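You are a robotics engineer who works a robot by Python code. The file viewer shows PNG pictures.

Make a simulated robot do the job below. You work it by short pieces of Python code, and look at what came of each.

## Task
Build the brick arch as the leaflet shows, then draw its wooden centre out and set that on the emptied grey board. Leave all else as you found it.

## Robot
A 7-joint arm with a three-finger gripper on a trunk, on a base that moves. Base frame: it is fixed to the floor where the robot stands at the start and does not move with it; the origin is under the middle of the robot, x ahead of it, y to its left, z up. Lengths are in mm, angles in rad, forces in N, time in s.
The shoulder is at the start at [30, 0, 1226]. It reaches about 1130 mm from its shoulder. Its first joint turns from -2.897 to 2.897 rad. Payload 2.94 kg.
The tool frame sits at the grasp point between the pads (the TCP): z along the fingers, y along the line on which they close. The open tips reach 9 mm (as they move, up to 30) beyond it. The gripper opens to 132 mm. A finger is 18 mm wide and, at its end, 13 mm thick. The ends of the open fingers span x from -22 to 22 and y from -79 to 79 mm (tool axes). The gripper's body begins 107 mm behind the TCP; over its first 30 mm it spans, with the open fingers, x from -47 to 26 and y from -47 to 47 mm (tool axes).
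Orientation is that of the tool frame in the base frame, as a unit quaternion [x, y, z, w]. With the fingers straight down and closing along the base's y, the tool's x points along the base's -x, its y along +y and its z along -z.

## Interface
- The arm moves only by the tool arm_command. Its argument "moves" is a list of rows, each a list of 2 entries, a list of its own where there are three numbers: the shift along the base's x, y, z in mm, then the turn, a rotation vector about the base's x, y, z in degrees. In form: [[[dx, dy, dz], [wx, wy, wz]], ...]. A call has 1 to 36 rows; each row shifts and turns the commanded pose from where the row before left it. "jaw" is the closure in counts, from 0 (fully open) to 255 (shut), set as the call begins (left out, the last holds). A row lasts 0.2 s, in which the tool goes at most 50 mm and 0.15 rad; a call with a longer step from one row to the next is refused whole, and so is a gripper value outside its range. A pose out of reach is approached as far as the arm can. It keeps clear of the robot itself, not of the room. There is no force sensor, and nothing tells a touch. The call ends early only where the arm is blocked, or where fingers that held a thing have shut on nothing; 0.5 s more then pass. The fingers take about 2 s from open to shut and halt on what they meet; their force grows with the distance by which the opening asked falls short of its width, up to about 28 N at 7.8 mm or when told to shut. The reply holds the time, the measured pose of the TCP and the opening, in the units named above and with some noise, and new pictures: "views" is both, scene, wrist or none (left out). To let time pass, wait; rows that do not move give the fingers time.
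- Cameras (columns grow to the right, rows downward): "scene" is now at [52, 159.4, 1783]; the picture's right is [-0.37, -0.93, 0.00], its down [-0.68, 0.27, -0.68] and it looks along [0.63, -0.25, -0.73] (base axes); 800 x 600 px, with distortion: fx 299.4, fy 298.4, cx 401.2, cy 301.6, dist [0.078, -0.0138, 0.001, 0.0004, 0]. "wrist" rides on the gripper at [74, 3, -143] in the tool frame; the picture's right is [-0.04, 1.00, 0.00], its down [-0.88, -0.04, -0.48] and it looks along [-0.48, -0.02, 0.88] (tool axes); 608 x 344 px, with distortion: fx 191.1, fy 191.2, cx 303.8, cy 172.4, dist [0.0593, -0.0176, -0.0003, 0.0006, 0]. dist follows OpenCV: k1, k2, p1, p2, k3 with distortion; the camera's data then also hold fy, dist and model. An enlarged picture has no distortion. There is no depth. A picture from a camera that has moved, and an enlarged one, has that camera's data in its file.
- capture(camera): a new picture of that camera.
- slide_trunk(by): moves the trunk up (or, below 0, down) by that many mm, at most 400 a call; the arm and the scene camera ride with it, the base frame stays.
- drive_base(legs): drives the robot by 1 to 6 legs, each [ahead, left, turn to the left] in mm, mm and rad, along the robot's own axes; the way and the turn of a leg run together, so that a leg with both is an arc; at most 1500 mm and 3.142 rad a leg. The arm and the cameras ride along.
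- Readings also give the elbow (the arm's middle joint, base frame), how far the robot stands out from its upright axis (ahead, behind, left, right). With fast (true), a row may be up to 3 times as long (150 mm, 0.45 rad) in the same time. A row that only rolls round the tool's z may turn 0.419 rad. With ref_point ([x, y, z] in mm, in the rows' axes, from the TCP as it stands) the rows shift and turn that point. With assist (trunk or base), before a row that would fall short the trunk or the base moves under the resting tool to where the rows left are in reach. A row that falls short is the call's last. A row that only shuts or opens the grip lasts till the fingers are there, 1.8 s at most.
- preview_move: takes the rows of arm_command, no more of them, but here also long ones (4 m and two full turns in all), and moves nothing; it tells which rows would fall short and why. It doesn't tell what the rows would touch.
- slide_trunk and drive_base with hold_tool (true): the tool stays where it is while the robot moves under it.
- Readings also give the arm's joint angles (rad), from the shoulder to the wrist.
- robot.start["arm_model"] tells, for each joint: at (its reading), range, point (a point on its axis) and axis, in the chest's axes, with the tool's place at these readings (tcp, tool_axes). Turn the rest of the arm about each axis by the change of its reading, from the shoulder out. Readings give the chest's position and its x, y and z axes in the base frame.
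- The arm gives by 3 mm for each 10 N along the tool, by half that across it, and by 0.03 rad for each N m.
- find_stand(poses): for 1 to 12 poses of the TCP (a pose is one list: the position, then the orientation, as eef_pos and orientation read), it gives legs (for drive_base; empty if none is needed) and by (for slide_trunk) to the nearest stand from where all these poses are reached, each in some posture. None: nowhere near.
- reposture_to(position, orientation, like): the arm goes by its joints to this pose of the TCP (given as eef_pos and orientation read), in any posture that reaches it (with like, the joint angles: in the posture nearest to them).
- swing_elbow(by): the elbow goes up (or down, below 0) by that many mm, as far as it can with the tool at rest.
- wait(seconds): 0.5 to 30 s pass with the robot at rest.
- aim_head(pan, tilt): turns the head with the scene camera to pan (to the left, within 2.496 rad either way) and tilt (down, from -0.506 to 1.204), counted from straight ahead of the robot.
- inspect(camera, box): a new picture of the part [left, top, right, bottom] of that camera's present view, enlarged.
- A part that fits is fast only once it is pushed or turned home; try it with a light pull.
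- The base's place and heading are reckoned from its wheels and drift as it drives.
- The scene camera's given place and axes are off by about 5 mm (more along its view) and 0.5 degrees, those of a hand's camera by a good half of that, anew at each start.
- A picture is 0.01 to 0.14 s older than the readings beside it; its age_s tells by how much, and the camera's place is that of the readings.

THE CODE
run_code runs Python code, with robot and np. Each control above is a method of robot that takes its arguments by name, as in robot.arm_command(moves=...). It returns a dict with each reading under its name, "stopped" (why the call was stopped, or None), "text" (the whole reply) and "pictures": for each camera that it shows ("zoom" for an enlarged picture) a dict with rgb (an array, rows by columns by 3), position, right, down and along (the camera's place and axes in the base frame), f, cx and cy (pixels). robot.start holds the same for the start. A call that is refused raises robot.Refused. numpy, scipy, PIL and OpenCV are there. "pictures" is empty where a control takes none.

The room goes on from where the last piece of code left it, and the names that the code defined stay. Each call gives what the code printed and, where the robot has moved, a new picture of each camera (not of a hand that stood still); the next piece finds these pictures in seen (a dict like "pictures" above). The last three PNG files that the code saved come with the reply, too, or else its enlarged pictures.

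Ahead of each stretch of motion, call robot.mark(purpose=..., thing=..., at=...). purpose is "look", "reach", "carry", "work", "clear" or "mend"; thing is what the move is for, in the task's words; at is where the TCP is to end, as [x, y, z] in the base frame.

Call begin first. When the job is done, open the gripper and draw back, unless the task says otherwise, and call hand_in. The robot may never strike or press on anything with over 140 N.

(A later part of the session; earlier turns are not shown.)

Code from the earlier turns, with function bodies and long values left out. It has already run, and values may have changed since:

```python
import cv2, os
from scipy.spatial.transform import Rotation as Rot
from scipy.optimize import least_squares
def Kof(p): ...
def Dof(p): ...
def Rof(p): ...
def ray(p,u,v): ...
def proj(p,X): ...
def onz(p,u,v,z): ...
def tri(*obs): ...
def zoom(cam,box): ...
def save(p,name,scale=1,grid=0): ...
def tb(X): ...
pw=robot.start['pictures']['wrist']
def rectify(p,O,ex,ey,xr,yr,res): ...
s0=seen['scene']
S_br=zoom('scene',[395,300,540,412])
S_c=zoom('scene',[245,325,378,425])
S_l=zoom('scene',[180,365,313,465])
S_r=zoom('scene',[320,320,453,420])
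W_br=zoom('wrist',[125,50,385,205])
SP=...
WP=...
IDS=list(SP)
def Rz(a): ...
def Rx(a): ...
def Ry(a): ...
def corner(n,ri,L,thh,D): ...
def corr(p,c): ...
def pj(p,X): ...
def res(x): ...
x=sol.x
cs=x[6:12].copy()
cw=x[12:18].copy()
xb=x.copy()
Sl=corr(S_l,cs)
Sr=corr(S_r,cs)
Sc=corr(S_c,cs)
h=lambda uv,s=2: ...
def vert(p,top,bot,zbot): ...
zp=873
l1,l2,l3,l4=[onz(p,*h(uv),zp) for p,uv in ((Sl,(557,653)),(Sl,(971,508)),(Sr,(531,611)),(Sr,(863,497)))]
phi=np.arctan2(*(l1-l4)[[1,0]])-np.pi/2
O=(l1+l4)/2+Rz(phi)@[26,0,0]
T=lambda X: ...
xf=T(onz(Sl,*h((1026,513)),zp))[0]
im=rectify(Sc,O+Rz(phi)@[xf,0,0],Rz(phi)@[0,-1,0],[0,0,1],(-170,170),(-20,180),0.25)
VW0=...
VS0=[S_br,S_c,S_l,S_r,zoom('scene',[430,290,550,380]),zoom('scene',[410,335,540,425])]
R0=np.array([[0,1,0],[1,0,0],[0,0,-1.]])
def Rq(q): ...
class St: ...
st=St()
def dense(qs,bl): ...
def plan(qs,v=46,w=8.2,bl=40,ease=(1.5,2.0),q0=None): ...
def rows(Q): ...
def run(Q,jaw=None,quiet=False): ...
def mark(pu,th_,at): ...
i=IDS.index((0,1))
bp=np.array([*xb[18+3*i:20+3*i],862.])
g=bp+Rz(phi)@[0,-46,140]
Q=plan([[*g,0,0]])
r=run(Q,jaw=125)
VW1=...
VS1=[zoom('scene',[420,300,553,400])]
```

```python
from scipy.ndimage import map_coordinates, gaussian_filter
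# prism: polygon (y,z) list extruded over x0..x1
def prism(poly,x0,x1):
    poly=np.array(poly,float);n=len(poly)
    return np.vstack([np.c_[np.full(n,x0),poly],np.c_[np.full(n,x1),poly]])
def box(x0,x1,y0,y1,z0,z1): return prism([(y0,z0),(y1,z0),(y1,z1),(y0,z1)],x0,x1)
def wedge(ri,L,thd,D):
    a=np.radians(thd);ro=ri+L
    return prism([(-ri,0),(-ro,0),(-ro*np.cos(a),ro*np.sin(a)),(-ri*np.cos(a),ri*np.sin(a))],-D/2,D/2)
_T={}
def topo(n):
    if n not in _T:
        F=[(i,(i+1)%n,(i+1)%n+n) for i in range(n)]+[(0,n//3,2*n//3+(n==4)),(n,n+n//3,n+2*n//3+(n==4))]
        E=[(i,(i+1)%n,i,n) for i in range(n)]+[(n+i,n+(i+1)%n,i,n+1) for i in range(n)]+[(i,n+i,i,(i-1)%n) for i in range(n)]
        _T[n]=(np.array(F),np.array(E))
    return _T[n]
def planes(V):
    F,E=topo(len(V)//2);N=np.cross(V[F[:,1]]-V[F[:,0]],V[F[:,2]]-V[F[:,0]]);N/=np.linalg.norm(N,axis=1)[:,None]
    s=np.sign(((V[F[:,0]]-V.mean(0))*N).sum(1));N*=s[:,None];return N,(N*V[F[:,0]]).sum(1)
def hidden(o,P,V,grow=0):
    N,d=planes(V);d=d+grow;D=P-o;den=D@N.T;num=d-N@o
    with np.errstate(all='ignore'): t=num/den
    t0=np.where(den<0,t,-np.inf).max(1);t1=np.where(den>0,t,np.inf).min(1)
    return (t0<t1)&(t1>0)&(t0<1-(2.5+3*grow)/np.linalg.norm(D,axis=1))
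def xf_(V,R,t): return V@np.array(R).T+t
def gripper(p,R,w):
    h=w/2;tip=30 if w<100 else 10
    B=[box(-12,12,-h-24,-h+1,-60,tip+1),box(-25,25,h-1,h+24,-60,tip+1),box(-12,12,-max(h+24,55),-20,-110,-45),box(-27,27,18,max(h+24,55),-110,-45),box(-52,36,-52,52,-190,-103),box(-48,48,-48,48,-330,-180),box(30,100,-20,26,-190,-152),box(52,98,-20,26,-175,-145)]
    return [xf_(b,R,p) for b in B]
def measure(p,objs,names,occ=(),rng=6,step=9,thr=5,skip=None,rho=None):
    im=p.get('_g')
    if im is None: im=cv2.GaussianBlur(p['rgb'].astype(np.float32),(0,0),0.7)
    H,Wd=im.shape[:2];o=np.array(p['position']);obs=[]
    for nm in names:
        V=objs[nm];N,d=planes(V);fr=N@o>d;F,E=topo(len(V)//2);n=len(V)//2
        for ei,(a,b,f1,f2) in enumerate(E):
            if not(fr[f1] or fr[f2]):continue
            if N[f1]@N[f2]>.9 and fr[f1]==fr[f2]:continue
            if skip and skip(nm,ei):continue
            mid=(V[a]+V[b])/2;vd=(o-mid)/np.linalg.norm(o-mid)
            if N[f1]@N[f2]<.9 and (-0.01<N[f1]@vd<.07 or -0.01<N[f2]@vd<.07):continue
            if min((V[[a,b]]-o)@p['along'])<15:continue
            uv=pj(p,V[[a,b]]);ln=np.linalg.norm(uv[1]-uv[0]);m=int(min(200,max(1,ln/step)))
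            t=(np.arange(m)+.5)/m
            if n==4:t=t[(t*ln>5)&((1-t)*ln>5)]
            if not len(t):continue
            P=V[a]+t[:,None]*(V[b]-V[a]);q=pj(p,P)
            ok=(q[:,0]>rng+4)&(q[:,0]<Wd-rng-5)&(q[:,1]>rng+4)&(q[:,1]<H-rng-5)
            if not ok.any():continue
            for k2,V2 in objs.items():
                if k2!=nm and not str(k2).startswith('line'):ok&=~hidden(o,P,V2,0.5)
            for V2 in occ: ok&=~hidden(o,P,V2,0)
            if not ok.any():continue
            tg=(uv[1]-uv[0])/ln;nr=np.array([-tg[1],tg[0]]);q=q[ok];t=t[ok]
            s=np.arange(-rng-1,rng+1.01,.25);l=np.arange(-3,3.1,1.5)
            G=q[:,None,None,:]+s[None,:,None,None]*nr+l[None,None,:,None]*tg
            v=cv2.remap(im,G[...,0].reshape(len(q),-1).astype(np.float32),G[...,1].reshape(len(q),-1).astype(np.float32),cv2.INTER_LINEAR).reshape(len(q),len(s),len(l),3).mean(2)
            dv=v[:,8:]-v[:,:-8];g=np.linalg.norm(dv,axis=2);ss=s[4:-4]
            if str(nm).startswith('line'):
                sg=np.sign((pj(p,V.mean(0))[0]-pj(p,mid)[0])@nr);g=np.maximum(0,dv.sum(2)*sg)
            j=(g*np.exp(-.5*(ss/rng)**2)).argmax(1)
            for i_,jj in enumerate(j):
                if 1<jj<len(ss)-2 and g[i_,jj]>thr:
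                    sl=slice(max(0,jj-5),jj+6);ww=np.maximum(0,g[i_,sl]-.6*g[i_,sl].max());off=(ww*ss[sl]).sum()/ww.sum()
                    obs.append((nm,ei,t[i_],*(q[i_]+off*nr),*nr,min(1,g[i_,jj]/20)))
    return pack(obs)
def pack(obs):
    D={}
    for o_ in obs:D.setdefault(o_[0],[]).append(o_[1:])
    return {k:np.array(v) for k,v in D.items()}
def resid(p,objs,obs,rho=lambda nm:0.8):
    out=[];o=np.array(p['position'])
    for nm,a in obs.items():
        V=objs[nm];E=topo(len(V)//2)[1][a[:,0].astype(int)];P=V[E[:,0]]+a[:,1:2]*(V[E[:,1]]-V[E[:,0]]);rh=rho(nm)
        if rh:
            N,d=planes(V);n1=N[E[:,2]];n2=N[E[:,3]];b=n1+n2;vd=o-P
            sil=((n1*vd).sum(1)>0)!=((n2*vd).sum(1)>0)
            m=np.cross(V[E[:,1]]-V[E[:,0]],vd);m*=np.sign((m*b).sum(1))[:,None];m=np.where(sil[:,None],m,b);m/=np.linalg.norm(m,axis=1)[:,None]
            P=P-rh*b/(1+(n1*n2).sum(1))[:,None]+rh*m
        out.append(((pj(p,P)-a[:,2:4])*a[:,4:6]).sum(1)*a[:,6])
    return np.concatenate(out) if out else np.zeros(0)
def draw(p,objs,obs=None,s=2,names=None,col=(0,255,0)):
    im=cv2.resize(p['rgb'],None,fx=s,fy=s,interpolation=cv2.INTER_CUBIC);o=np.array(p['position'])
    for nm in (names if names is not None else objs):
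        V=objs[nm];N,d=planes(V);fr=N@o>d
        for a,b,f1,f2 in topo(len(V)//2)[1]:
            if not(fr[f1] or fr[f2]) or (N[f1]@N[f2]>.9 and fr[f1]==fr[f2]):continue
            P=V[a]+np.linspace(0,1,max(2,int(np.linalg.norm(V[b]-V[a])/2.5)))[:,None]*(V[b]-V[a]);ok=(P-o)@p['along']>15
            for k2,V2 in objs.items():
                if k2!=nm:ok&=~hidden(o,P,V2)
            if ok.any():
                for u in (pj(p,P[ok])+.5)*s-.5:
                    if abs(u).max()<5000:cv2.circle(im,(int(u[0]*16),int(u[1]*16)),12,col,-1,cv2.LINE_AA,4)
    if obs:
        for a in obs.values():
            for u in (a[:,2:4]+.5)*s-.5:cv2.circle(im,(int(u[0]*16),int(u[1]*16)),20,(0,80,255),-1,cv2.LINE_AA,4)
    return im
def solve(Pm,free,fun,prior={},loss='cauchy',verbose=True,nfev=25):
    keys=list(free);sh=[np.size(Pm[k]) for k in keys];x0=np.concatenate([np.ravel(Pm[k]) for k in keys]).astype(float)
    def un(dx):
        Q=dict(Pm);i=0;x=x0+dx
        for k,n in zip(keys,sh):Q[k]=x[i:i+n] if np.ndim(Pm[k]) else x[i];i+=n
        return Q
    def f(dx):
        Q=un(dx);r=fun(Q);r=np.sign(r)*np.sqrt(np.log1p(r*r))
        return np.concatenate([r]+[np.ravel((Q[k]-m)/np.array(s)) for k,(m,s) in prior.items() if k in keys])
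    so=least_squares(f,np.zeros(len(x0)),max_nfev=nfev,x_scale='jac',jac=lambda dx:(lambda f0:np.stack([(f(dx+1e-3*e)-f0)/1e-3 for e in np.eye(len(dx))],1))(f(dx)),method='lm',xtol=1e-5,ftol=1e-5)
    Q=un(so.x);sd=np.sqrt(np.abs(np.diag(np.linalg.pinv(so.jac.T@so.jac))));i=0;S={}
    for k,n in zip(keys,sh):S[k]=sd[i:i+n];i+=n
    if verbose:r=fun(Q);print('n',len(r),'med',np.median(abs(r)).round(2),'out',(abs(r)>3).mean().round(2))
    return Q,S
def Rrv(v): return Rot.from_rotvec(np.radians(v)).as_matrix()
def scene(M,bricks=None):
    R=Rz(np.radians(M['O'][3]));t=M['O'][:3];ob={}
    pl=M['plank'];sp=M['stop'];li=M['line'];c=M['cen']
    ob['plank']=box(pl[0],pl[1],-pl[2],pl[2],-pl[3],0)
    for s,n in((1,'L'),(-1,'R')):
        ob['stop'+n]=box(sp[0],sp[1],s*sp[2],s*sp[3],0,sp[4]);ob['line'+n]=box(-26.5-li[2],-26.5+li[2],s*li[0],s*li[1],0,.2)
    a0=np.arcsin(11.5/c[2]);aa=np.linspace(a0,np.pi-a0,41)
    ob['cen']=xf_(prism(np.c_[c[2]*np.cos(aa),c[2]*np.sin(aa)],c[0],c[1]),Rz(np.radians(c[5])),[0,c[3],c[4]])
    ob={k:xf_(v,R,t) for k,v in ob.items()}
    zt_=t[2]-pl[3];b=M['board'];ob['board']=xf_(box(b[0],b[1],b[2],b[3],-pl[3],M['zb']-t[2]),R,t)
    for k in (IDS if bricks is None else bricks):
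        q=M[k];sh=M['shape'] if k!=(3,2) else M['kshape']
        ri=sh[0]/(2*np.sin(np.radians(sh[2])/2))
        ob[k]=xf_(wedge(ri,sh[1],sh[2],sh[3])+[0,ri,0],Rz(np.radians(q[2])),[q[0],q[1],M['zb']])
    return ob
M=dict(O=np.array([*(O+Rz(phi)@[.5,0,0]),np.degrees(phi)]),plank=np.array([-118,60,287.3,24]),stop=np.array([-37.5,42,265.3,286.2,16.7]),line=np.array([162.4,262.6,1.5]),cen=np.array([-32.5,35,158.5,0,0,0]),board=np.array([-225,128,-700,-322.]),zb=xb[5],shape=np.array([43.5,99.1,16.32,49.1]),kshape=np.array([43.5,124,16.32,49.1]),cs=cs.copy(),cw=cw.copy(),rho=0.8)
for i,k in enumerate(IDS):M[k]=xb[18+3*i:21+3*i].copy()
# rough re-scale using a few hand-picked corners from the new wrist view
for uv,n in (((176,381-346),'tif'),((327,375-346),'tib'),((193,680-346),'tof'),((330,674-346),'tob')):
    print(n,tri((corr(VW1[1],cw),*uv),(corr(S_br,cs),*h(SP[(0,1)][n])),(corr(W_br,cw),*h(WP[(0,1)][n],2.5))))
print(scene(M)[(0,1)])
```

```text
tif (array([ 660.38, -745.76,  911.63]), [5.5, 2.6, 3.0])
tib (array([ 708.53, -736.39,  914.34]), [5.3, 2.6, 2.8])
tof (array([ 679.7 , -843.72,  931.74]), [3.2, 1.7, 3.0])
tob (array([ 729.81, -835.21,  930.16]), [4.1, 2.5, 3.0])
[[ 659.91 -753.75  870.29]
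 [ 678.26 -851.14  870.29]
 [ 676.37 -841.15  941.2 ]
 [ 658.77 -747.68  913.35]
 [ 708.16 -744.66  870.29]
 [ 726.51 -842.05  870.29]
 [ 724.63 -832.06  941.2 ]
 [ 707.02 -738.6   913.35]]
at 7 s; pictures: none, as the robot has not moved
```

```python
import time
VS1=VS1[:1]+[zoom('scene',b) for b in ([245,325,378,425],[180,365,313,465],[320,320,453,420])]
g0=gripper(np.array([727.9,-675.5,1180.7]),Rot.from_quat([-0.096,0.995,0.001,-0.001]).as_matrix(),132);g1=gripper(st.mp,st.mR,66.8)
STN=[dict(k='s0',c='cs',v=VS0,occ=g0,br=list(IDS)),dict(k='w0',c='cw',v=VW0,occ=g0,br=list(IDS)),dict(k='s1',c='cs',v=VS1,occ=g1,br=list(IDS)),dict(k='w1',c='cw',v=VW1,occ=g1,br=list(IDS))]
PR={'cs':(0,[4,4,7,.4,.4,.4]),'cw':(0,[2,2,4,.25,.25,.25]),'rho':(.8,.3)}
for s in STN: M[s['k']]=np.zeros(6);PR[s['k']]=(0,[1.5,1.5,.7,.1,.1,.1] if s['k'][1]=='0' else [.4,.4,.4,.05,.05,.05])
def f0(Q):
    ob=scene(Q);out=[];idx=dict(bif=0,bof=1,tof=2,tif=3,bib=4,bob=5,tob=6,tib=7)
    for P,p,c,s in ((SP,S_br,Q['cs']+Q['s0'],2),(WP,W_br,Q['cw']+Q['w0'],2.5),({(0,1):dict(tif=(176,35),tib=(327,29),tof=(193,334),tob=(330,328)),(1,1):dict(tif=(427,23),tib=(578,17))},VW1[1],Q['cw']+Q['w1'],1),({(2,1):dict(tif=(321,41),tib=(466,34),tof=(293,331),tob=(428,326))},VW1[4],Q['cw']+Q['w1'],1),({(0,2):dict(tof=(201,320),tob=(324,316))},VW1[2],Q['cw']+Q['w1'],1),({(0,0):dict(tof=(114,199),tob=(309,189))},VW1[0],Q['cw']+Q['w1'],1)):
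        pc=corr(p,c)
        for k in P:
            for n,uv in P[k].items():out+=list((pj(pc,ob[k][idx[n]])[0]-h(uv,s))/sg)
    return np.array(out)
for sg in (15,4,1):
    M,S=solve(M,['cs','cw','s0','w0','w1','zb','shape']+IDS,f0,PR)
for k in ['cs','cw','s0','w0','w1','zb','shape']:print(k,M[k],S[k])
```

```text
n 250 med 0.05 out 0.0
n 250 med 0.09 out 0.0
n 250 med 0.29 out 0.01
cs [-0.75 -0.2   2.68  0.29 -0.04  0.24] [2.72 2.83 3.47 0.16 0.19 0.19]
cw [ 0.02  2.55  4.91 -0.19  0.03  0.07] [1.08 1.49 2.72 0.13 0.15 0.19]
s0 [-0.1  -0.03  0.03  0.02 -0.    0.01] [1.44 1.45 0.7  0.1  0.1  0.1 ]
w0 [ 0.81  0.84 -0.01 -0.02  0.02 -0.01] [1.35 1.24 0.63 0.09 0.09 0.08]
w1 [-0.06  0.04  0.05 -0.   -0.    0.01] [0.4  0.4  0.39 0.05 0.05 0.05]
zb 867.9985332625135 [3.46]
shape [43.29 99.42 16.17 49.13] [0.54 0.42 0.28 0.24]
at 7 s; pictures: 053_zoom.png, 054_zoom.png, 055_zoom.png
```

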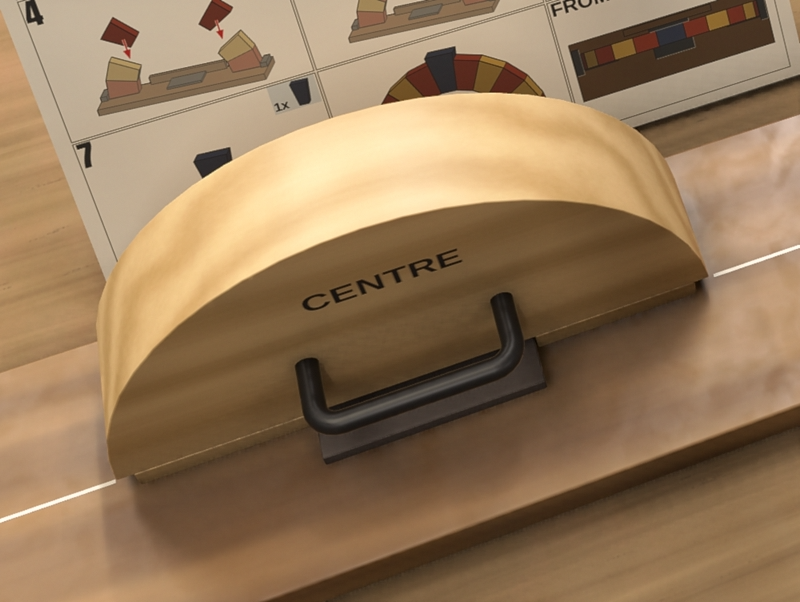

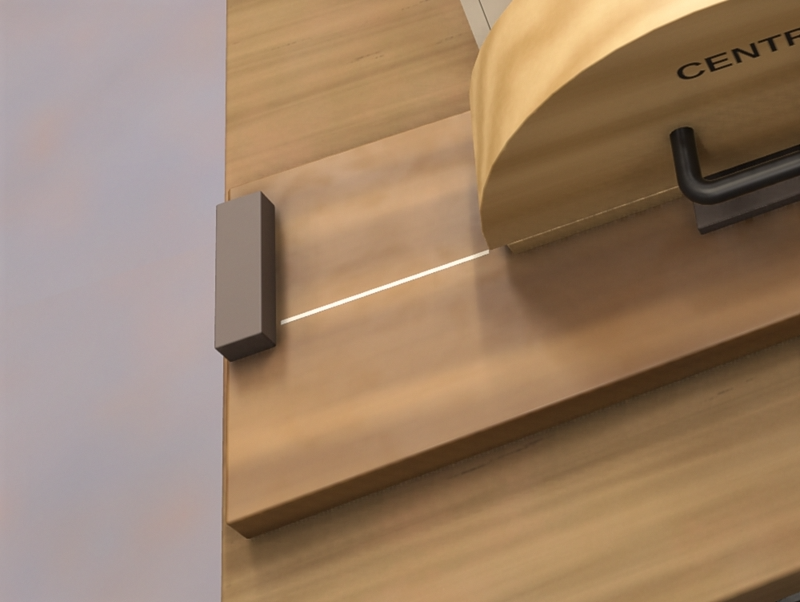

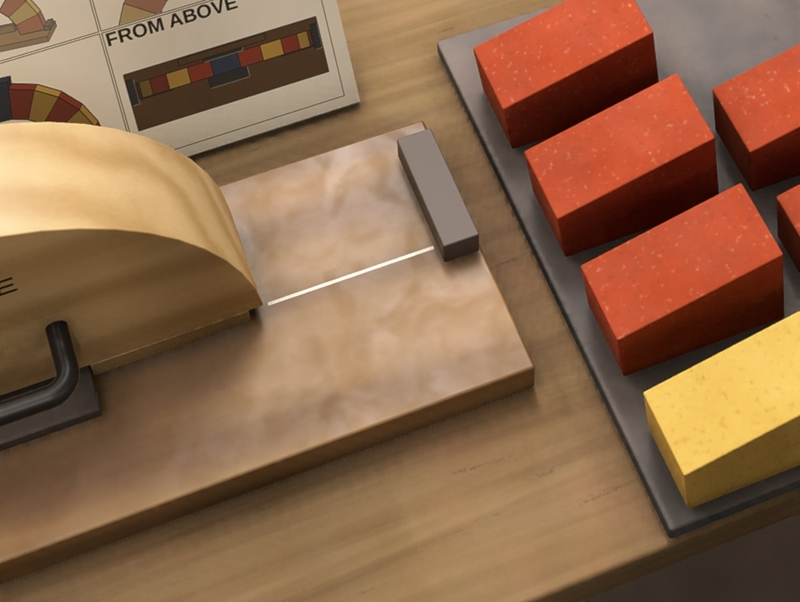

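```python
# rescale plank model about the scene camera so it stands on the same table as the board
c0=corr(S_l,M['cs']+M['s0']);c1=corr(S_r,M['cs']+M['s0']);zp=M['zb']+15
l1=onz(c0,*h((557,653)),zp);l4=onz(c1,*h((863,497)),zp);ph_=np.arctan2(*(l1-l4)[[1,0]])-np.pi/2;sc=np.linalg.norm(l1-l4)/525.2
M['O']=np.array([*((l1+l4)/2+Rz(ph_)@[26.5,0,0]),np.degrees(ph_)])
for k in ('plank','stop','line','cen'):M[k]=M[k]*sc
T=lambda X:Rz(np.radians(M['O'][3])).T@(np.array(X)-M['O'][:3])
b1=T(onz(c1,*h((1335,1064)),M['zb']));b2=T(onz(c1,*h((871,88)),M['zb']));b3=T(onz(corr(S_br,M['cs']+M['s0']),*h((1484,740)),M['zb']));print(b1,b2,b3)
M['board']=np.array([b1[0],b2[0],b3[1],b1[1]])
def skip(nm,ei):
    if nm in('plank','board'):return ei in (0,4,8,9,1,3,5,7)
    if str(nm).startswith('line'):return ei not in (2,6,10,11)
    if nm=='cen':return ei in(40,81,82,122)
    return False
def cam(Q,s,p):return corr(p,Q[s['c']]+Q[s['k']])
def objs_of(Q,s,cache=None):
    key=tuple(s['br'])
    if cache is not None and 'all' in cache: al=cache['all']
    else:
        al=scene(Q)
        if cache is not None:cache['all']=al
    return {k:v for k,v in al.items() if isinstance(k,str) or k in key}
def remeasure(stn,rng):
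    for s in stn:
        ob=objs_of(M,s);s['obs']=[measure(cam(M,s,p),ob,[k for k in ob if k!='board' and k not in s.get('no',())],s['occ'],rng=rng,step=14,skip=skip) for p in s['v']]
def fall(stn):
    def f(Q):
        out=[];ca={};rho=lambda nm:Q['rho'] if not isinstance(nm,str) else (1.5 if nm=='plank' else .6 if nm[:4]=='stop' else 0)
        for s in stn:
            ob=objs_of(Q,s,ca)
            for p,o in zip(s['v'],s['obs']):out.append(resid(cam(Q,s,p),ob,o,rho)/0.7)
        return np.concatenate(out)
    return f
FREE=['cs','cw','O','plank','stop','line','cen','zb','shape','kshape','rho']
t0=time.time()
for rng in (6,3):
    remeasure(STN,rng);M,S=solve(M,FREE+[s['k'] for s in STN]+IDS,fall(STN),PR,nfev=4);print(time.time()-t0)
for k in FREE+[s['k'] for s in STN]:print(k,M[k],S[k])
for k in IDS:print(k,T([*M[k][:2],M['zb']]),M[k][2]-M['O'][3])
def show(s,i,sc=2):return draw(cam(M,s,s['v'][i]),objs_of(M,s),s['obs'][i],sc)
save(show(STN[2],1),'a.png');save(show(STN[2],3),'b.png');save(np.vstack([show(STN[3],3),show(STN[1],5)]),'c.png')
```

```text
[-222.35 -315.9   -15.  ] [ 122.9  -317.43  -15.  ] [-223.12 -691.8   -15.  ]
n 4830 med 0.25 out 0.08
13.285404920578003
n 4672 med 0.18 out 0.01
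26.31788468360901
cs [-3.12 -1.52  5.2   0.26  0.18  0.49] [1.68 1.95 3.73 0.05 0.09 0.1 ]
cw [-0.2   3.08  4.27 -0.19 -0.17  0.38] [0.94 1.4  2.51 0.05 0.07 0.11]
O [ 795.35 -268.74  877.73   10.27] [195.09  35.58   3.29   0.12]
plank [-115.3    63.02  284.94   23.68] [198.64 198.66   1.34   0.  ]
stop [-35.83  43.51 262.28 283.68  17.94] [198.65 198.65   1.24   1.34   0.16]
line [-4.67e+09  7.90e+09  1.01e+00] [0. 0. 0.]
cen [-31.44  37.63 157.49  -0.14   0.97  -0.07] [198.65 198.65   0.74   0.27   0.21   0.04]
zb 866.9456305557316 [3.31]
shape [ 44.88 100.14  16.45  49.47] [0.23 0.47 0.04 0.24]
kshape [ 45.25 124.76  16.9   49.29] [0.29 0.63 0.18 0.27]
rho 0.46964591611579026 [0.07]
s0 [-1.13 -0.09 -0.28 -0.02  0.11  0.03] [0.53 0.54 0.36 0.05 0.05 0.04]
w0 [ 2.34  0.18  0.95 -0.01 -0.15 -0.03] [1.33 1.21 0.66 0.06 0.05 0.05]
s1 [-0.2  -0.23  0.12 -0.01  0.08  0.02] [0.39 0.39 0.35 0.04 0.04 0.04]
w1 [-0.22  0.17 -0.22 -0.    0.01  0.04] [0.4  0.4  0.39 0.04 0.04 0.04]
(0, 0) [-190.47 -330.87  -10.78] -0.005624050517312185
(0, 1) [-190.44 -452.06  -10.78] -0.06627579019603402
(0, 2) [-190.57 -573.25  -10.78] 0.014682181680290896
(1, 0) [-108.93 -330.96  -10.78] -0.03508465348000023
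(1, 1) [-108.98 -452.2   -10.78] -0.004005215993492683
(1, 2) [-108.96 -573.43  -10.78] -0.02573749679709003
(2, 0) [ -27.42 -331.06  -10.78] 0.001070670019821307
(2, 1) [ -27.43 -452.3   -10.78] 0.0013530159918442308
(2, 2) [ -27.28 -573.6   -10.78] -0.06744402116189008
(3, 0) [  54.07 -331.17  -10.78] 0.15450794445339078
(3, 2) [  54.01 -573.84  -10.78] -0.4040930923838495
Traceback (most recent call last):
  File "code18", line 41, in <module>
    save(show(STN[2],1),'a.png');save(show(STN[2],3),'b.png');save(np.vstack([show(STN[3],3),show(STN[1],5)]),'c.png')
         ~~~~^^^^^^^^^^
  File "code18", line 40, in show
    def show(s,i,sc=2):return draw(cam(M,s,s['v'][i]),objs_of(M,s),s['obs'][i],sc)
                              ~~~~^^^^^^^^^^^^^^^^^^^^^^^^^^^^^^^^^^^^^^^^^^^^^^^^
  File "code16", line 89, in draw
    P=V[a]+np.linspace(0,1,max(2,int(np.linalg.norm(V[b]-V[a])/2.5)))[:,None]*(V[b]-V[a]);ok=(P-o)@p['along']>15
           ~~~~~~~~~~~^^^^^^^^^^^^^^^^^^^^^^^^^^^^^^^^^^^^^^^^^^^^^^^
numpy._core._exceptions._ArrayMemoryError: Unable to allocate 37.5 GiB for an array with shape (5027834035,) and data type float64
at 7 s; pictures: none, as the robot has not moved
```

```python
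M['line']=np.array([160.6,260,1.0]);M['grid']=np.array([-190.5,81.5,-331,-121.3]);M['LK']=124.8
_scene=scene
def scene(M,bricks=None):
    Q=dict(M);R=Rz(np.radians(M['O'][3]));g=M['grid']
    for k in IDS:Q[k]=np.r_[(M['O'][:3]+R@[g[0]+g[1]*k[0],g[2]+g[3]*k[1],0])[:2],M['O'][3]]
    Q['kshape']=M['shape'].copy();Q['kshape'][1]=M['LK'];Q['kshape'][0]+=M['dk'][0];Q['kshape'][2]+=M['dk'][1]
    return _scene(Q,bricks)
M['dk']=np.zeros(2)
FREE=['cs','cw','O','plank','stop','line','cen','zb','shape','LK','dk','grid','rho']
PR.update(line=(M['line'].copy(),3),plank=(M['plank'].copy(),3),dk=(0,1))
for rng in (6,3):
    remeasure(STN,rng);M,S=solve(M,FREE+[s['k'] for s in STN],fall(STN),PR,nfev=4)
for k in FREE+[s['k'] for s in STN]:print(k,M[k],S[k])
save(show(STN[2],1),'a.png');save(show(STN[2],3),'b.png');save(np.vstack([show(STN[3],3),show(STN[1],5)]),'c.png')
```

```text
n 4850 med 0.19 out 0.05
n 4876 med 0.17 out 0.01
cs [-3.88 -2.99  6.24  0.16  0.37  0.67] [1.56 1.94 3.47 0.05 0.08 0.08]
cw [-0.9   3.33  5.12 -0.14 -0.3   0.53] [0.92 1.39 2.5  0.05 0.06 0.09]
O [ 798.71 -269.23  877.32   10.04] [1.4  2.25 3.18 0.1 ]
plank [-117.92   60.2   285.27   23.68] [0.39 0.37 1.2  3.  ]
stop [-38.46  40.84 262.2  283.65  17.84] [0.1  0.33 1.11 1.2  0.16]
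line [160.6  260.     1.13] [3.   3.   0.03]
cen [-33.87  35.11 157.42  -0.27   0.92  -0.04] [0.13 0.3  0.67 0.08 0.2  0.03]
zb 866.1642109028905 [3.2]
shape [ 45.01 100.09  16.43  49.45] [0.2  0.42 0.02 0.21]
LK 125.13021540054247 [0.56]
dk [ 0.21 -0.09] [0.1  0.11]
grid [-192.83   81.46 -331.17 -121.14] [0.71 0.34 1.39 0.51]
rho 0.49539278768692424 [0.07]
s0 [-0.74  0.12 -0.28 -0.02  0.04  0.02] [0.54 0.53 0.36 0.05 0.05 0.04]
w0 [ 2.28 -0.59  0.6   0.02 -0.09  0.02] [1.33 1.17 0.64 0.05 0.05 0.05]
s1 [-0.03 -0.1   0.11 -0.01  0.03  0.01] [0.39 0.39 0.35 0.04 0.04 0.04]
w1 [-0.19  0.2  -0.13 -0.01  0.01  0.02] [0.4  0.39 0.39 0.04 0.04 0.04]
at 7 s; pictures: a.png, b.png, c.png
```

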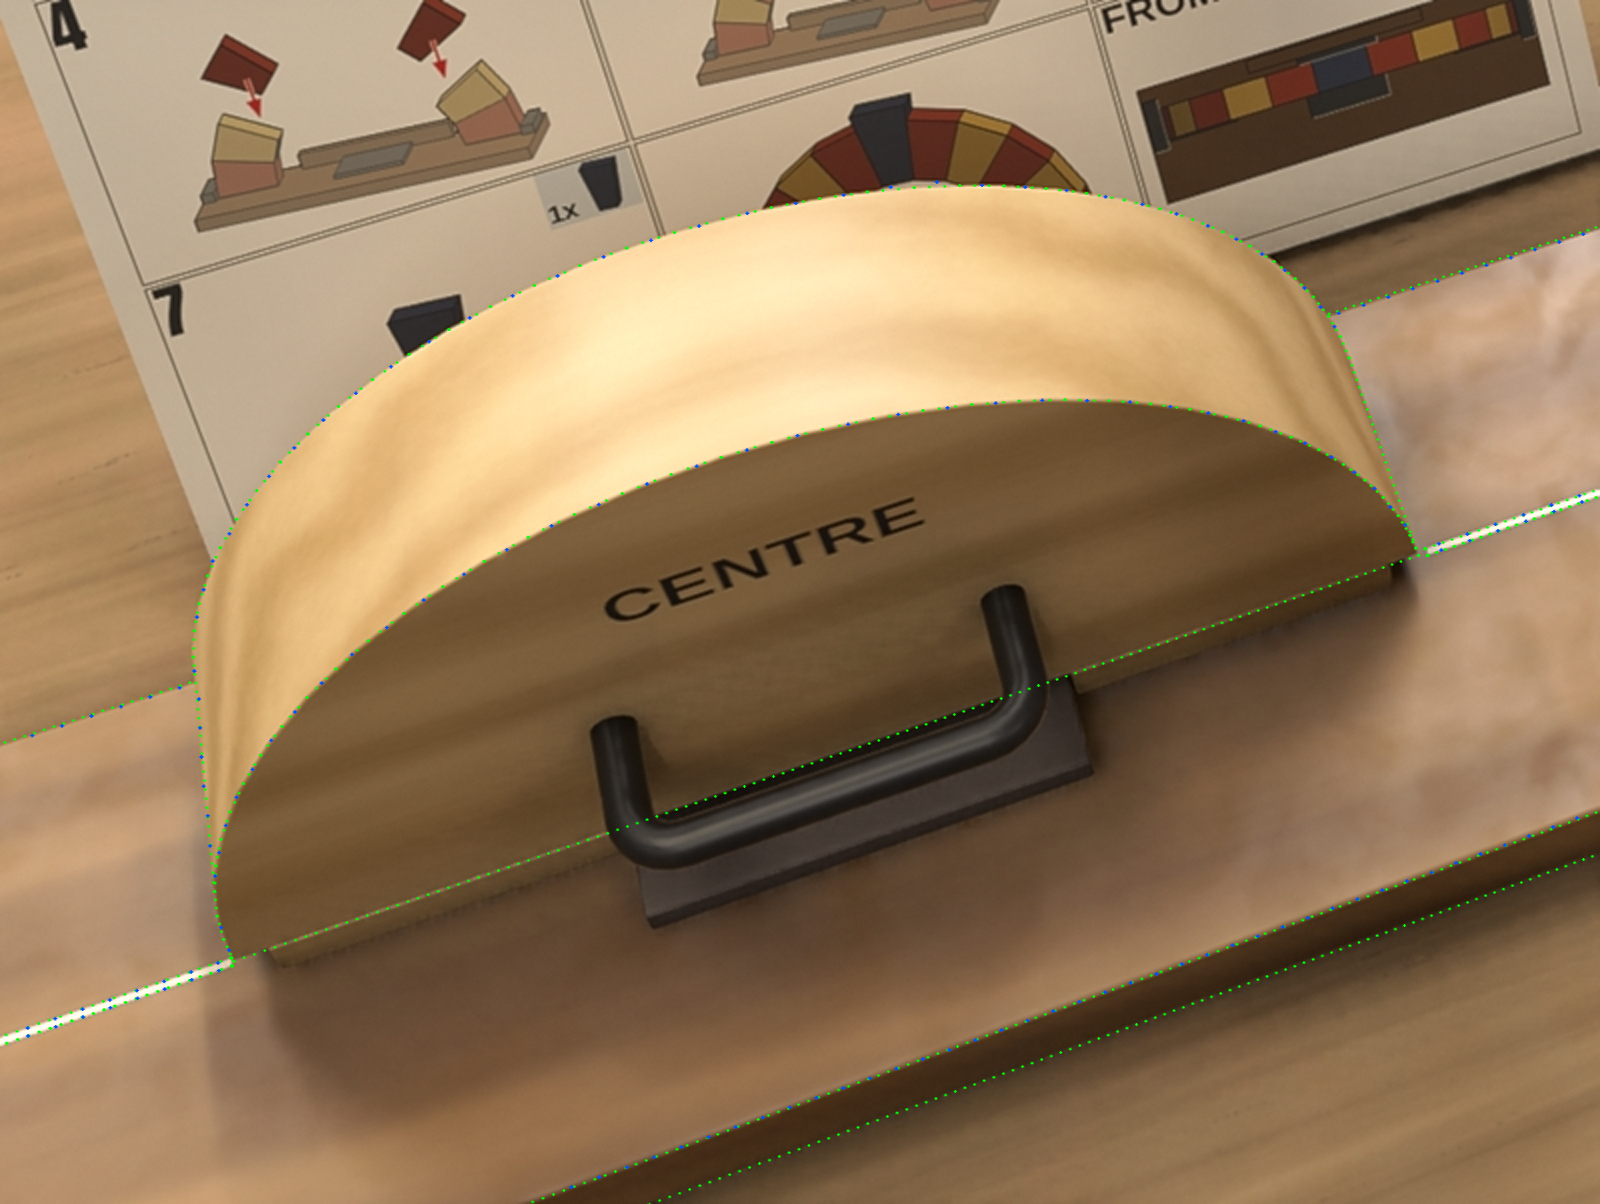

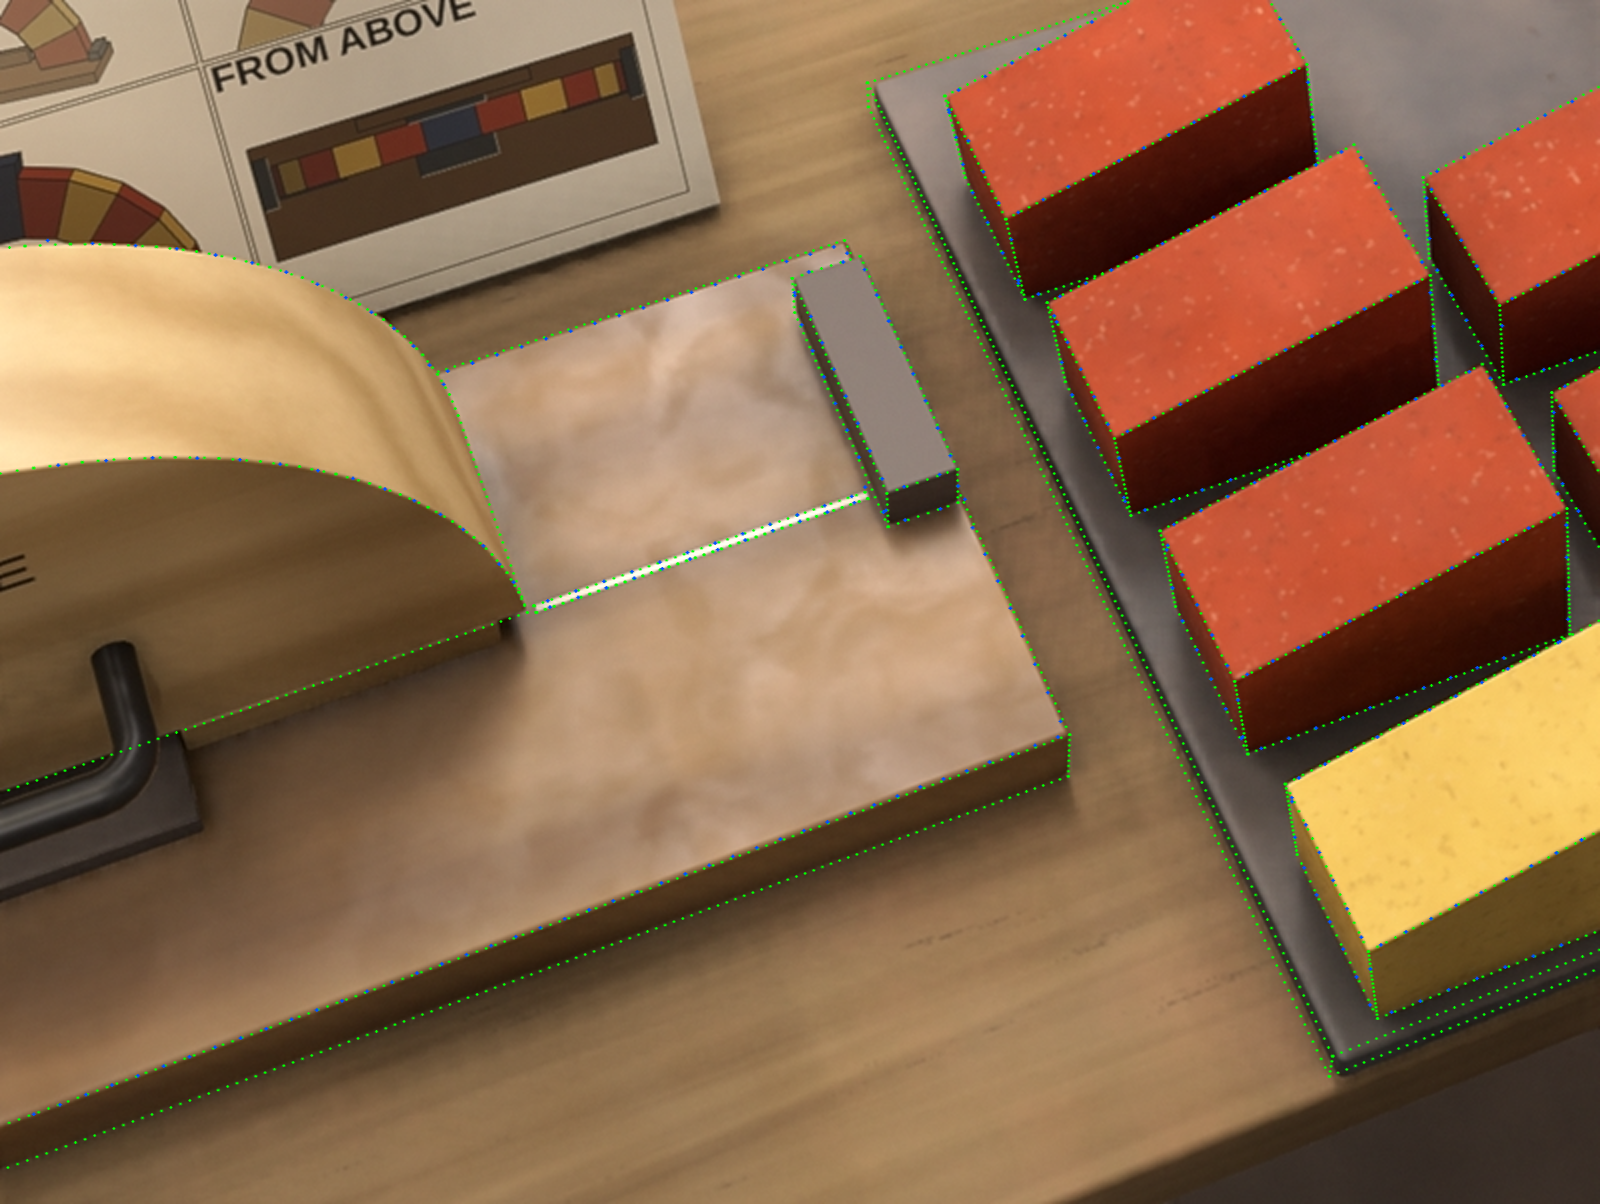

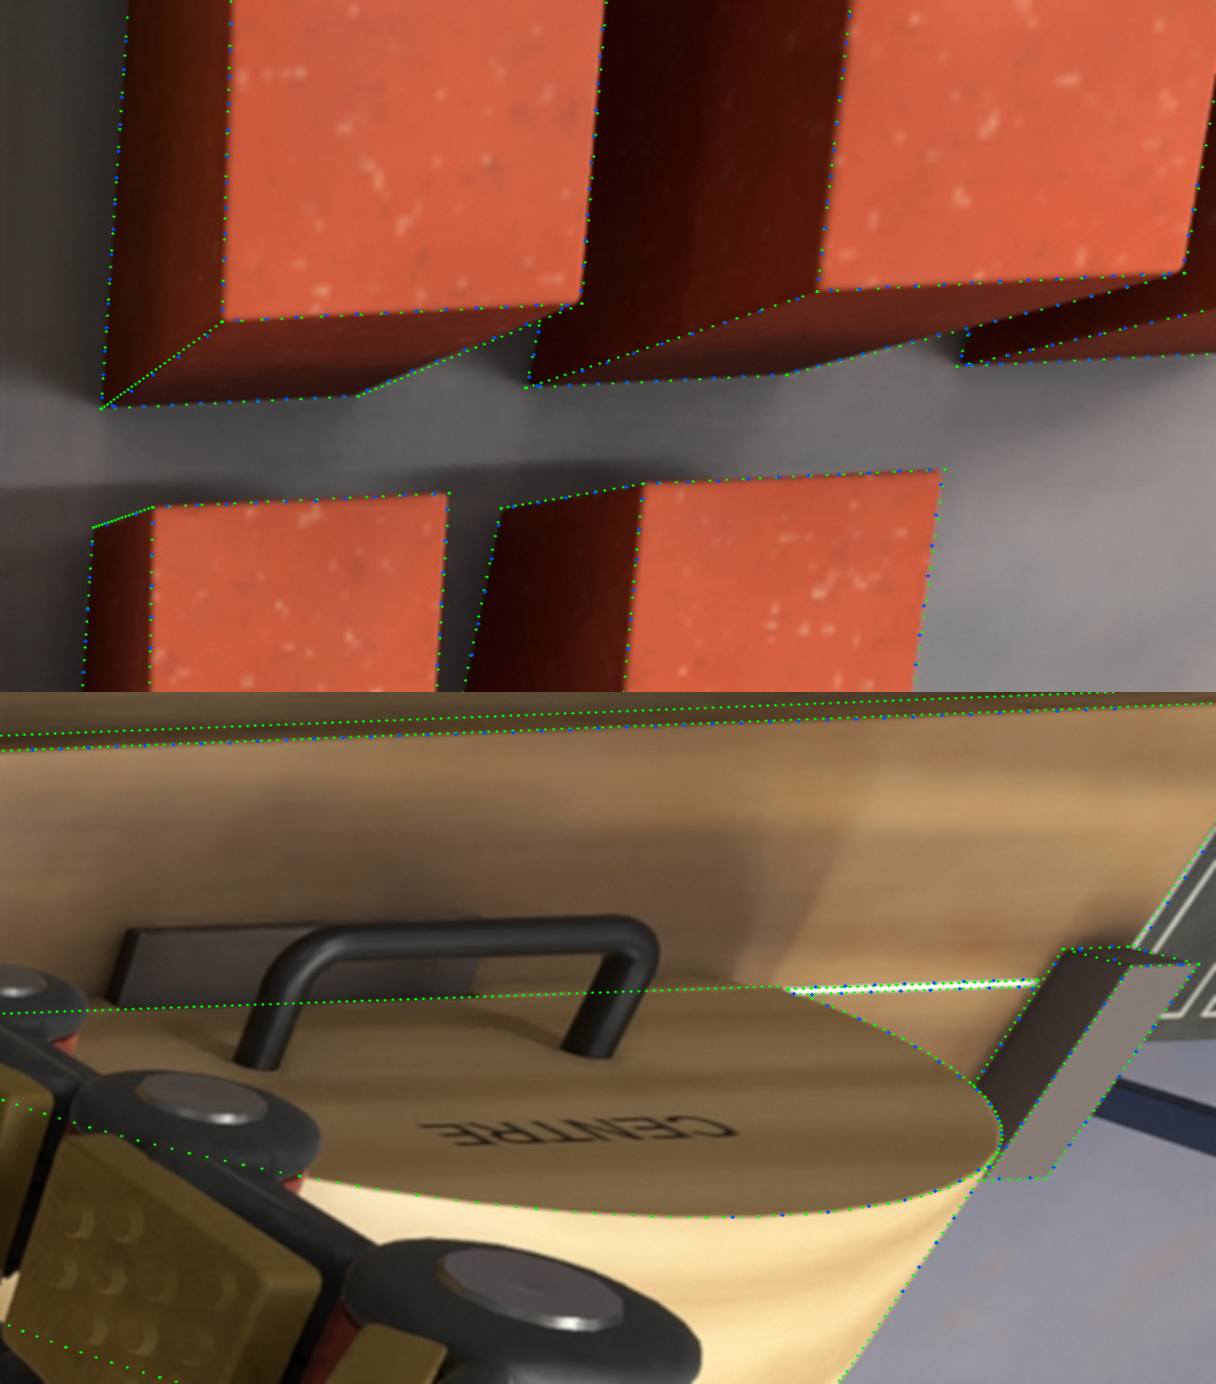

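```python
zf=zoom('wrist',[190,110,440,252]);pc=cam(M,STN[3],zf)
ims=[]
for xx in (22,9):
    im=rectify(pc,st.mp+st.mR@[xx,0,0],st.mR@[0,1,0],st.mR@[0,0,1],(-70,70),(-70,40),0.2)
    for yy in range(-60,61,10):cv2.line(im,(int((yy+70)*5),0),(int((yy+70)*5),550),(0,255,0) if yy else (255,0,0),1)
    for zz in range(-60,40,10):cv2.line(im,(0,int((40-zz)*5)),(700,int((40-zz)*5)),(0,255,0) if zz else (255,0,0),1)
    ims.append(im)
save(np.hstack(ims),'a.png');save(zf,'b.png',2)
```

```text
at 7 s; pictures: a.png, b.png
```

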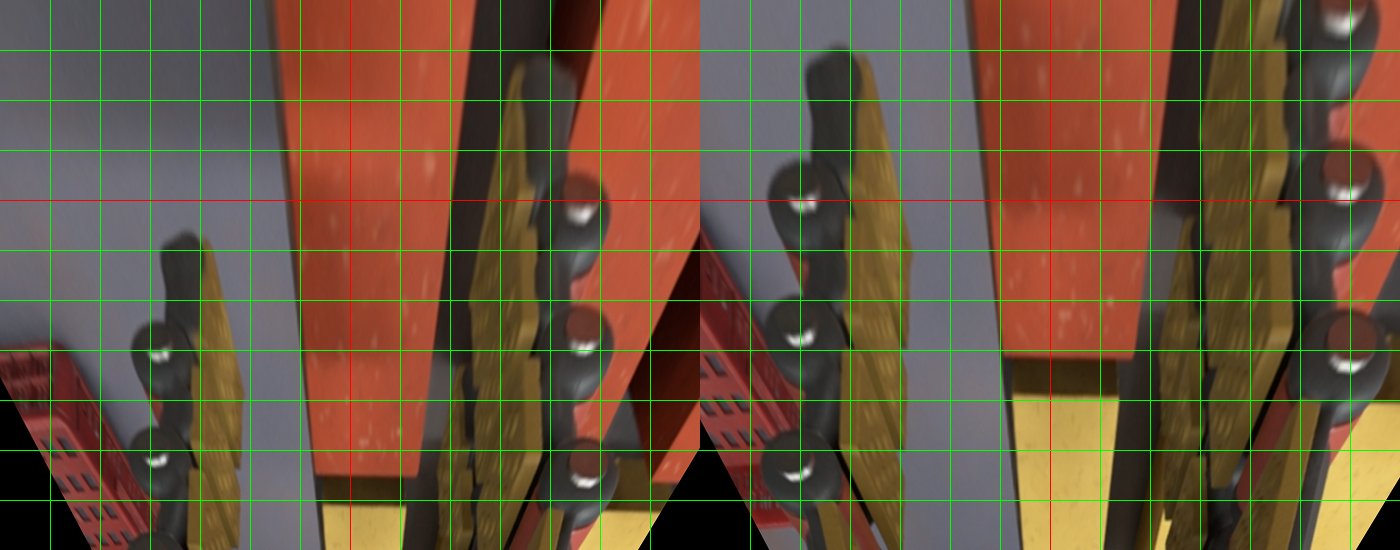

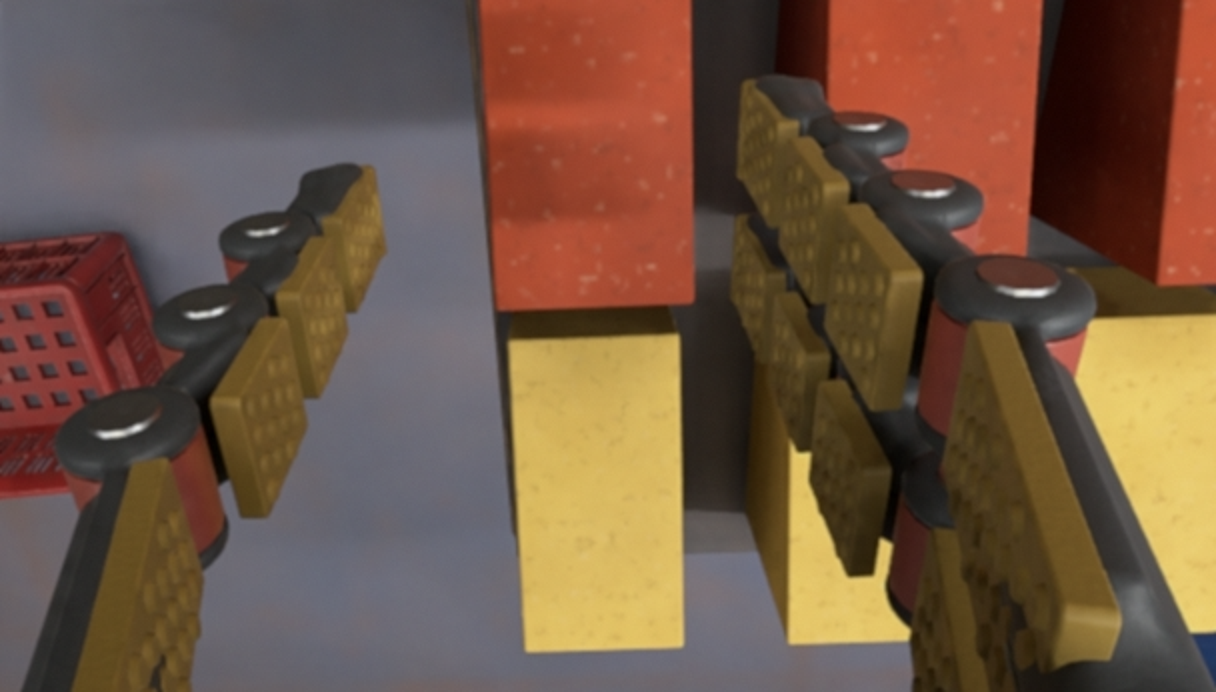

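```python
def setphi():
    global phi
    new=np.radians(M['O'][3]);st.q[3]+=np.degrees(phi-new);phi=new
def anchor(): st.p=st.mp.copy();st.q[:3]=st.p
def Tw(v): return M['O'][:3]+Rz(np.radians(M['O'][3]))@np.array(v,float)
def bpos(k):
    g=M['grid'];return Tw([g[0]+g[1]*k[0],g[2]+g[3]*k[1],M['zb']-M['O'][2]])
setphi();anchor()
g=bpos((0,1))+Rz(phi)@[0,-49.7,41]
mark('reach','red brick',g);r=run(plan([[*g,0,0]],v=24,ease=(3,2.5)),jaw=134)
def station(name,boxes,camn,br,occ=None):
    s=dict(k=name,c='cw' if camn=='wrist' else 'cs',v=[zoom(camn,b) for b in boxes],occ=gripper(st.mp,st.mR,st.r['width'])+(occ or []),br=list(br),mp=st.mp.copy(),mR=st.mR.copy())
    M[name]=np.zeros(6);PR[name]=(0,[.4,.4,.4,.05,.05,.05]);return s
STN.append(station('w2',[[180,0,440,147],[180,130,440,277],[380,0,608,130],[380,120,608,250]],'wrist',IDS))
s=STN[-1];ims=[draw(cam(M,s,p),objs_of(M,s),None,1) for p in s['v']]
save(np.vstack([np.hstack([ims[0],ims[2]]),np.hstack([ims[1],ims[3]])]),'a.png');save(zoom('scene',[420,310,553,410]),'b.png')
```

```text
t 8.8 rows 7 stopped None err [ 1.01  0.6  -0.26] rot [ 0.15 -0.18  0.1 ] w 63.0 j [0.6  0.3  0.6  1.84 0.01 0.39 0.98] chest [240.2, -618.7, 1224.1] [0.004, -0.0006, 1.0]
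at 9 s; pictures: scene, wrist, a.png, b.png
```

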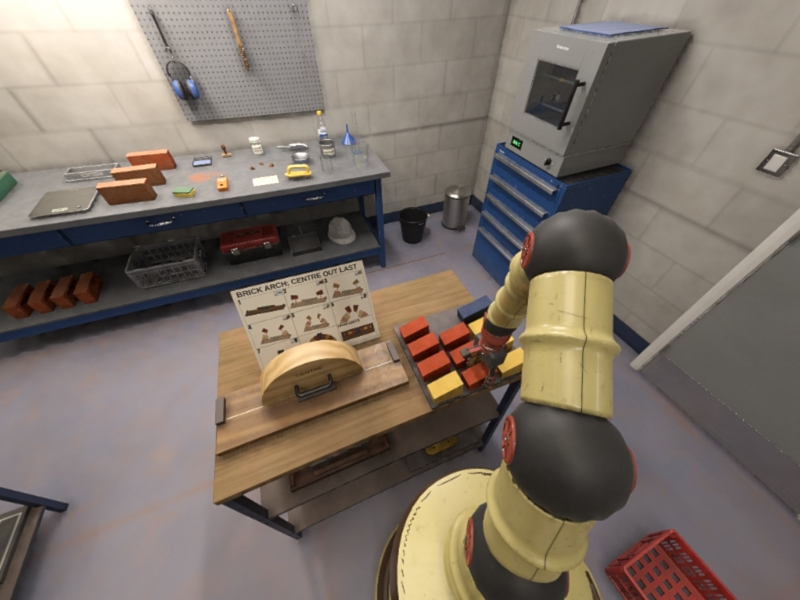

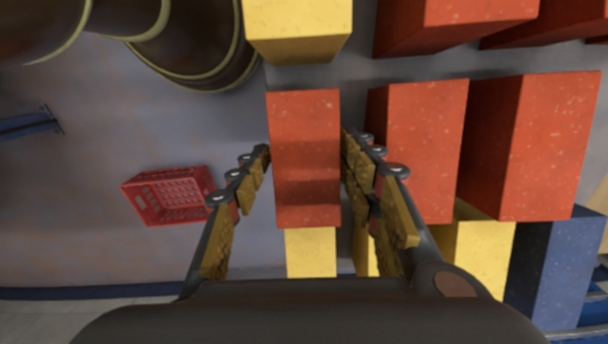

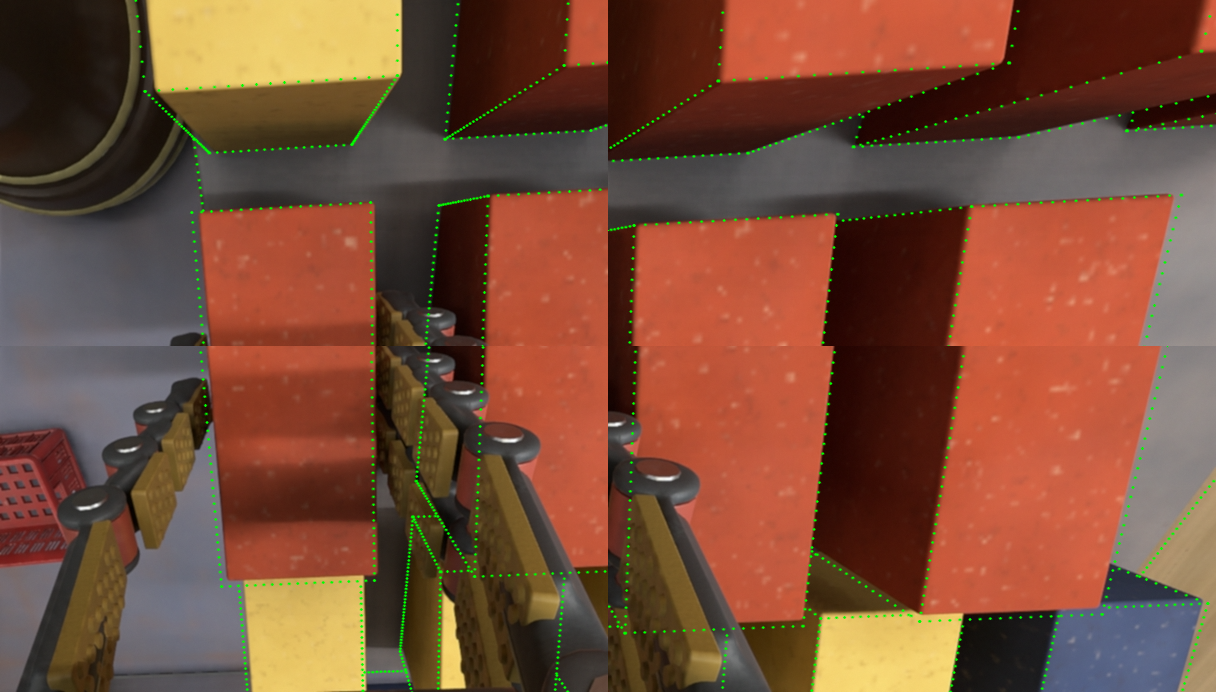

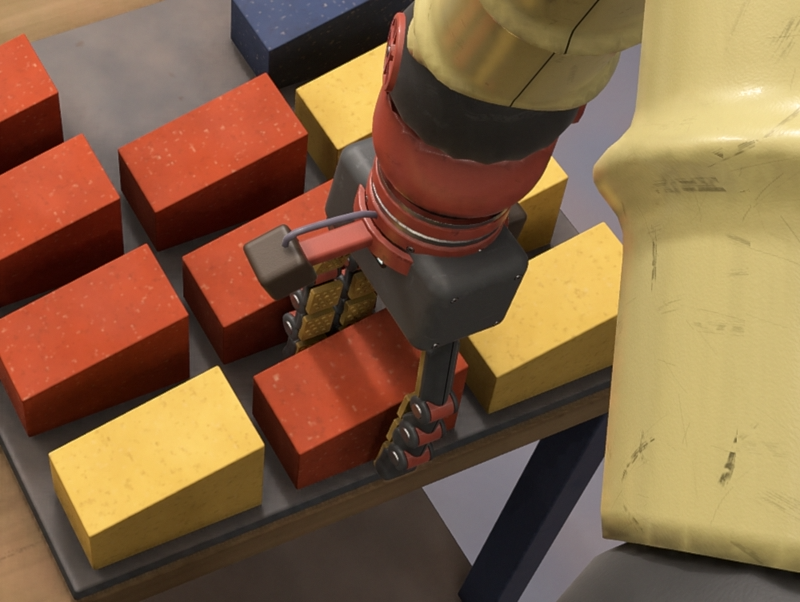

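```python
def lock(s,rngs=(14,8,4)):
    for rng in rngs:
        remeasure([s],rng);global M
        f=fall([s]);M,_=solve(M,[s['k']],lambda Q:f(Q)/(rng/4),{s['k']:(0,[5,5,5,1,1,1])},verbose=False,nfev=6)
    print(s['k'],M[s['k']])
lock(STN[-1])
def bundle(n=6,free=None):
    global M
    fr=FREE if free is None else free
    M,S=solve(M,fr+[s['k'] for s in STN],fall(STN),PR,nfev=n)
    for k in fr+[s['k'] for s in STN]:print(k,M[k],S[k])
bundle()
print(st.mR.T@(bpos((0,1))-st.mp))
```

```text
w2 [-1.39  0.73 -1.95 -0.05 -0.06  0.1 ]
n 5315 med 0.18 out 0.01
cs [-4.81 -5.2   2.99  0.15  0.41  0.69] [1.4  1.93 2.96 0.05 0.08 0.08]
cw [ 0.26  4.64  5.39 -0.15 -0.33  0.59] [0.89 1.38 2.48 0.04 0.05 0.08]
O [ 801.72 -267.35  875.18   10.01] [1.29 1.77 2.89 0.09]
plank [-118.52   60.77  287.12   23.68] [0.28 0.27 0.86 3.  ]
stop [-38.55  41.27 263.95 285.54  17.97] [0.09 0.27 0.79 0.86 0.15]
line [160.61 260.     1.14] [3.   3.   0.03]
cen [-33.93  35.51 158.46  -0.26   0.95  -0.04] [0.13 0.23 0.48 0.08 0.2  0.03]
zb 864.0157283393526 [2.89]
shape [ 45.31 100.73  16.4   49.72] [0.15 0.3  0.02 0.15]
LK 125.932366834145 [0.42]
dk [ 0.17 -0.1 ] [0.07 0.1 ]
grid [-193.97   82.   -333.35 -121.93] [0.51 0.24 1.   0.36]
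rho 0.4106598759730711 [0.06]
s0 [-0.66  0.15 -0.29 -0.    0.02  0.02] [0.54 0.53 0.36 0.05 0.05 0.04]
w0 [ 0.08  0.13  0.49  0.02 -0.07 -0.02] [1.33 1.14 0.62 0.04 0.04 0.03]
s1 [-0.02 -0.11  0.1   0.    0.    0.01] [0.39 0.39 0.35 0.04 0.04 0.04]
w1 [ 0.6  -0.04  0.57  0.01  0.03 -0.02] [0.28 0.28 0.28 0.04 0.03 0.03]
w2 [-0.55  0.21 -0.67 -0.02 -0.03  0.05] [0.29 0.3  0.33 0.04 0.03 0.03]
[47.44  0.89 43.01]
at 9 s; pictures: none, as the robot has not moved
```

```python
r=run([st.q],jaw=255)
s=station('w3',[[180,50,440,197],[180,130,440,277],[380,0,608,130],[380,120,608,250]],'wrist',IDS);s['no']=[(0,1)];STN.append(s);lock(s,(8,4))
ims=[draw(cam(M,s,p),objs_of(M,s),None,1) for p in s['v']]
save(np.vstack([np.hstack([ims[0],ims[2]]),np.hstack([ims[1],ims[3]])]),'a.png')
for s in STN[-2:]:
    p=s['v'][0];print(s['mR'].T@(p['position']-s['mp']),(s['mR'].T@Rof(p).T).T.ravel()*100)
```

```text
t 10.3 rows 1 stopped None err [ 1.18 -0.14  0.44] rot [ 0.24 -0.1   0.19] w 49.8 j [0.6  0.3  0.6  1.84 0.01 0.39 0.97] chest [240.5, -618.2, 1224.2] [0.0042, -0.0002, 1.0]
w3 [-0.44 -0.3   0.58 -0.1   0.08  0.11]
[  74.03    3.76 -143.2 ] [ -4.25  99.91   0.06 -87.86  -3.71 -47.61 -47.57  -2.07  87.94]
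[  74.63    3.86 -143.59] [ -4.36  99.9    0.11 -87.85  -3.78 -47.62 -47.57  -2.18  87.93]
at 10 s; pictures: scene, wrist, a.png
```

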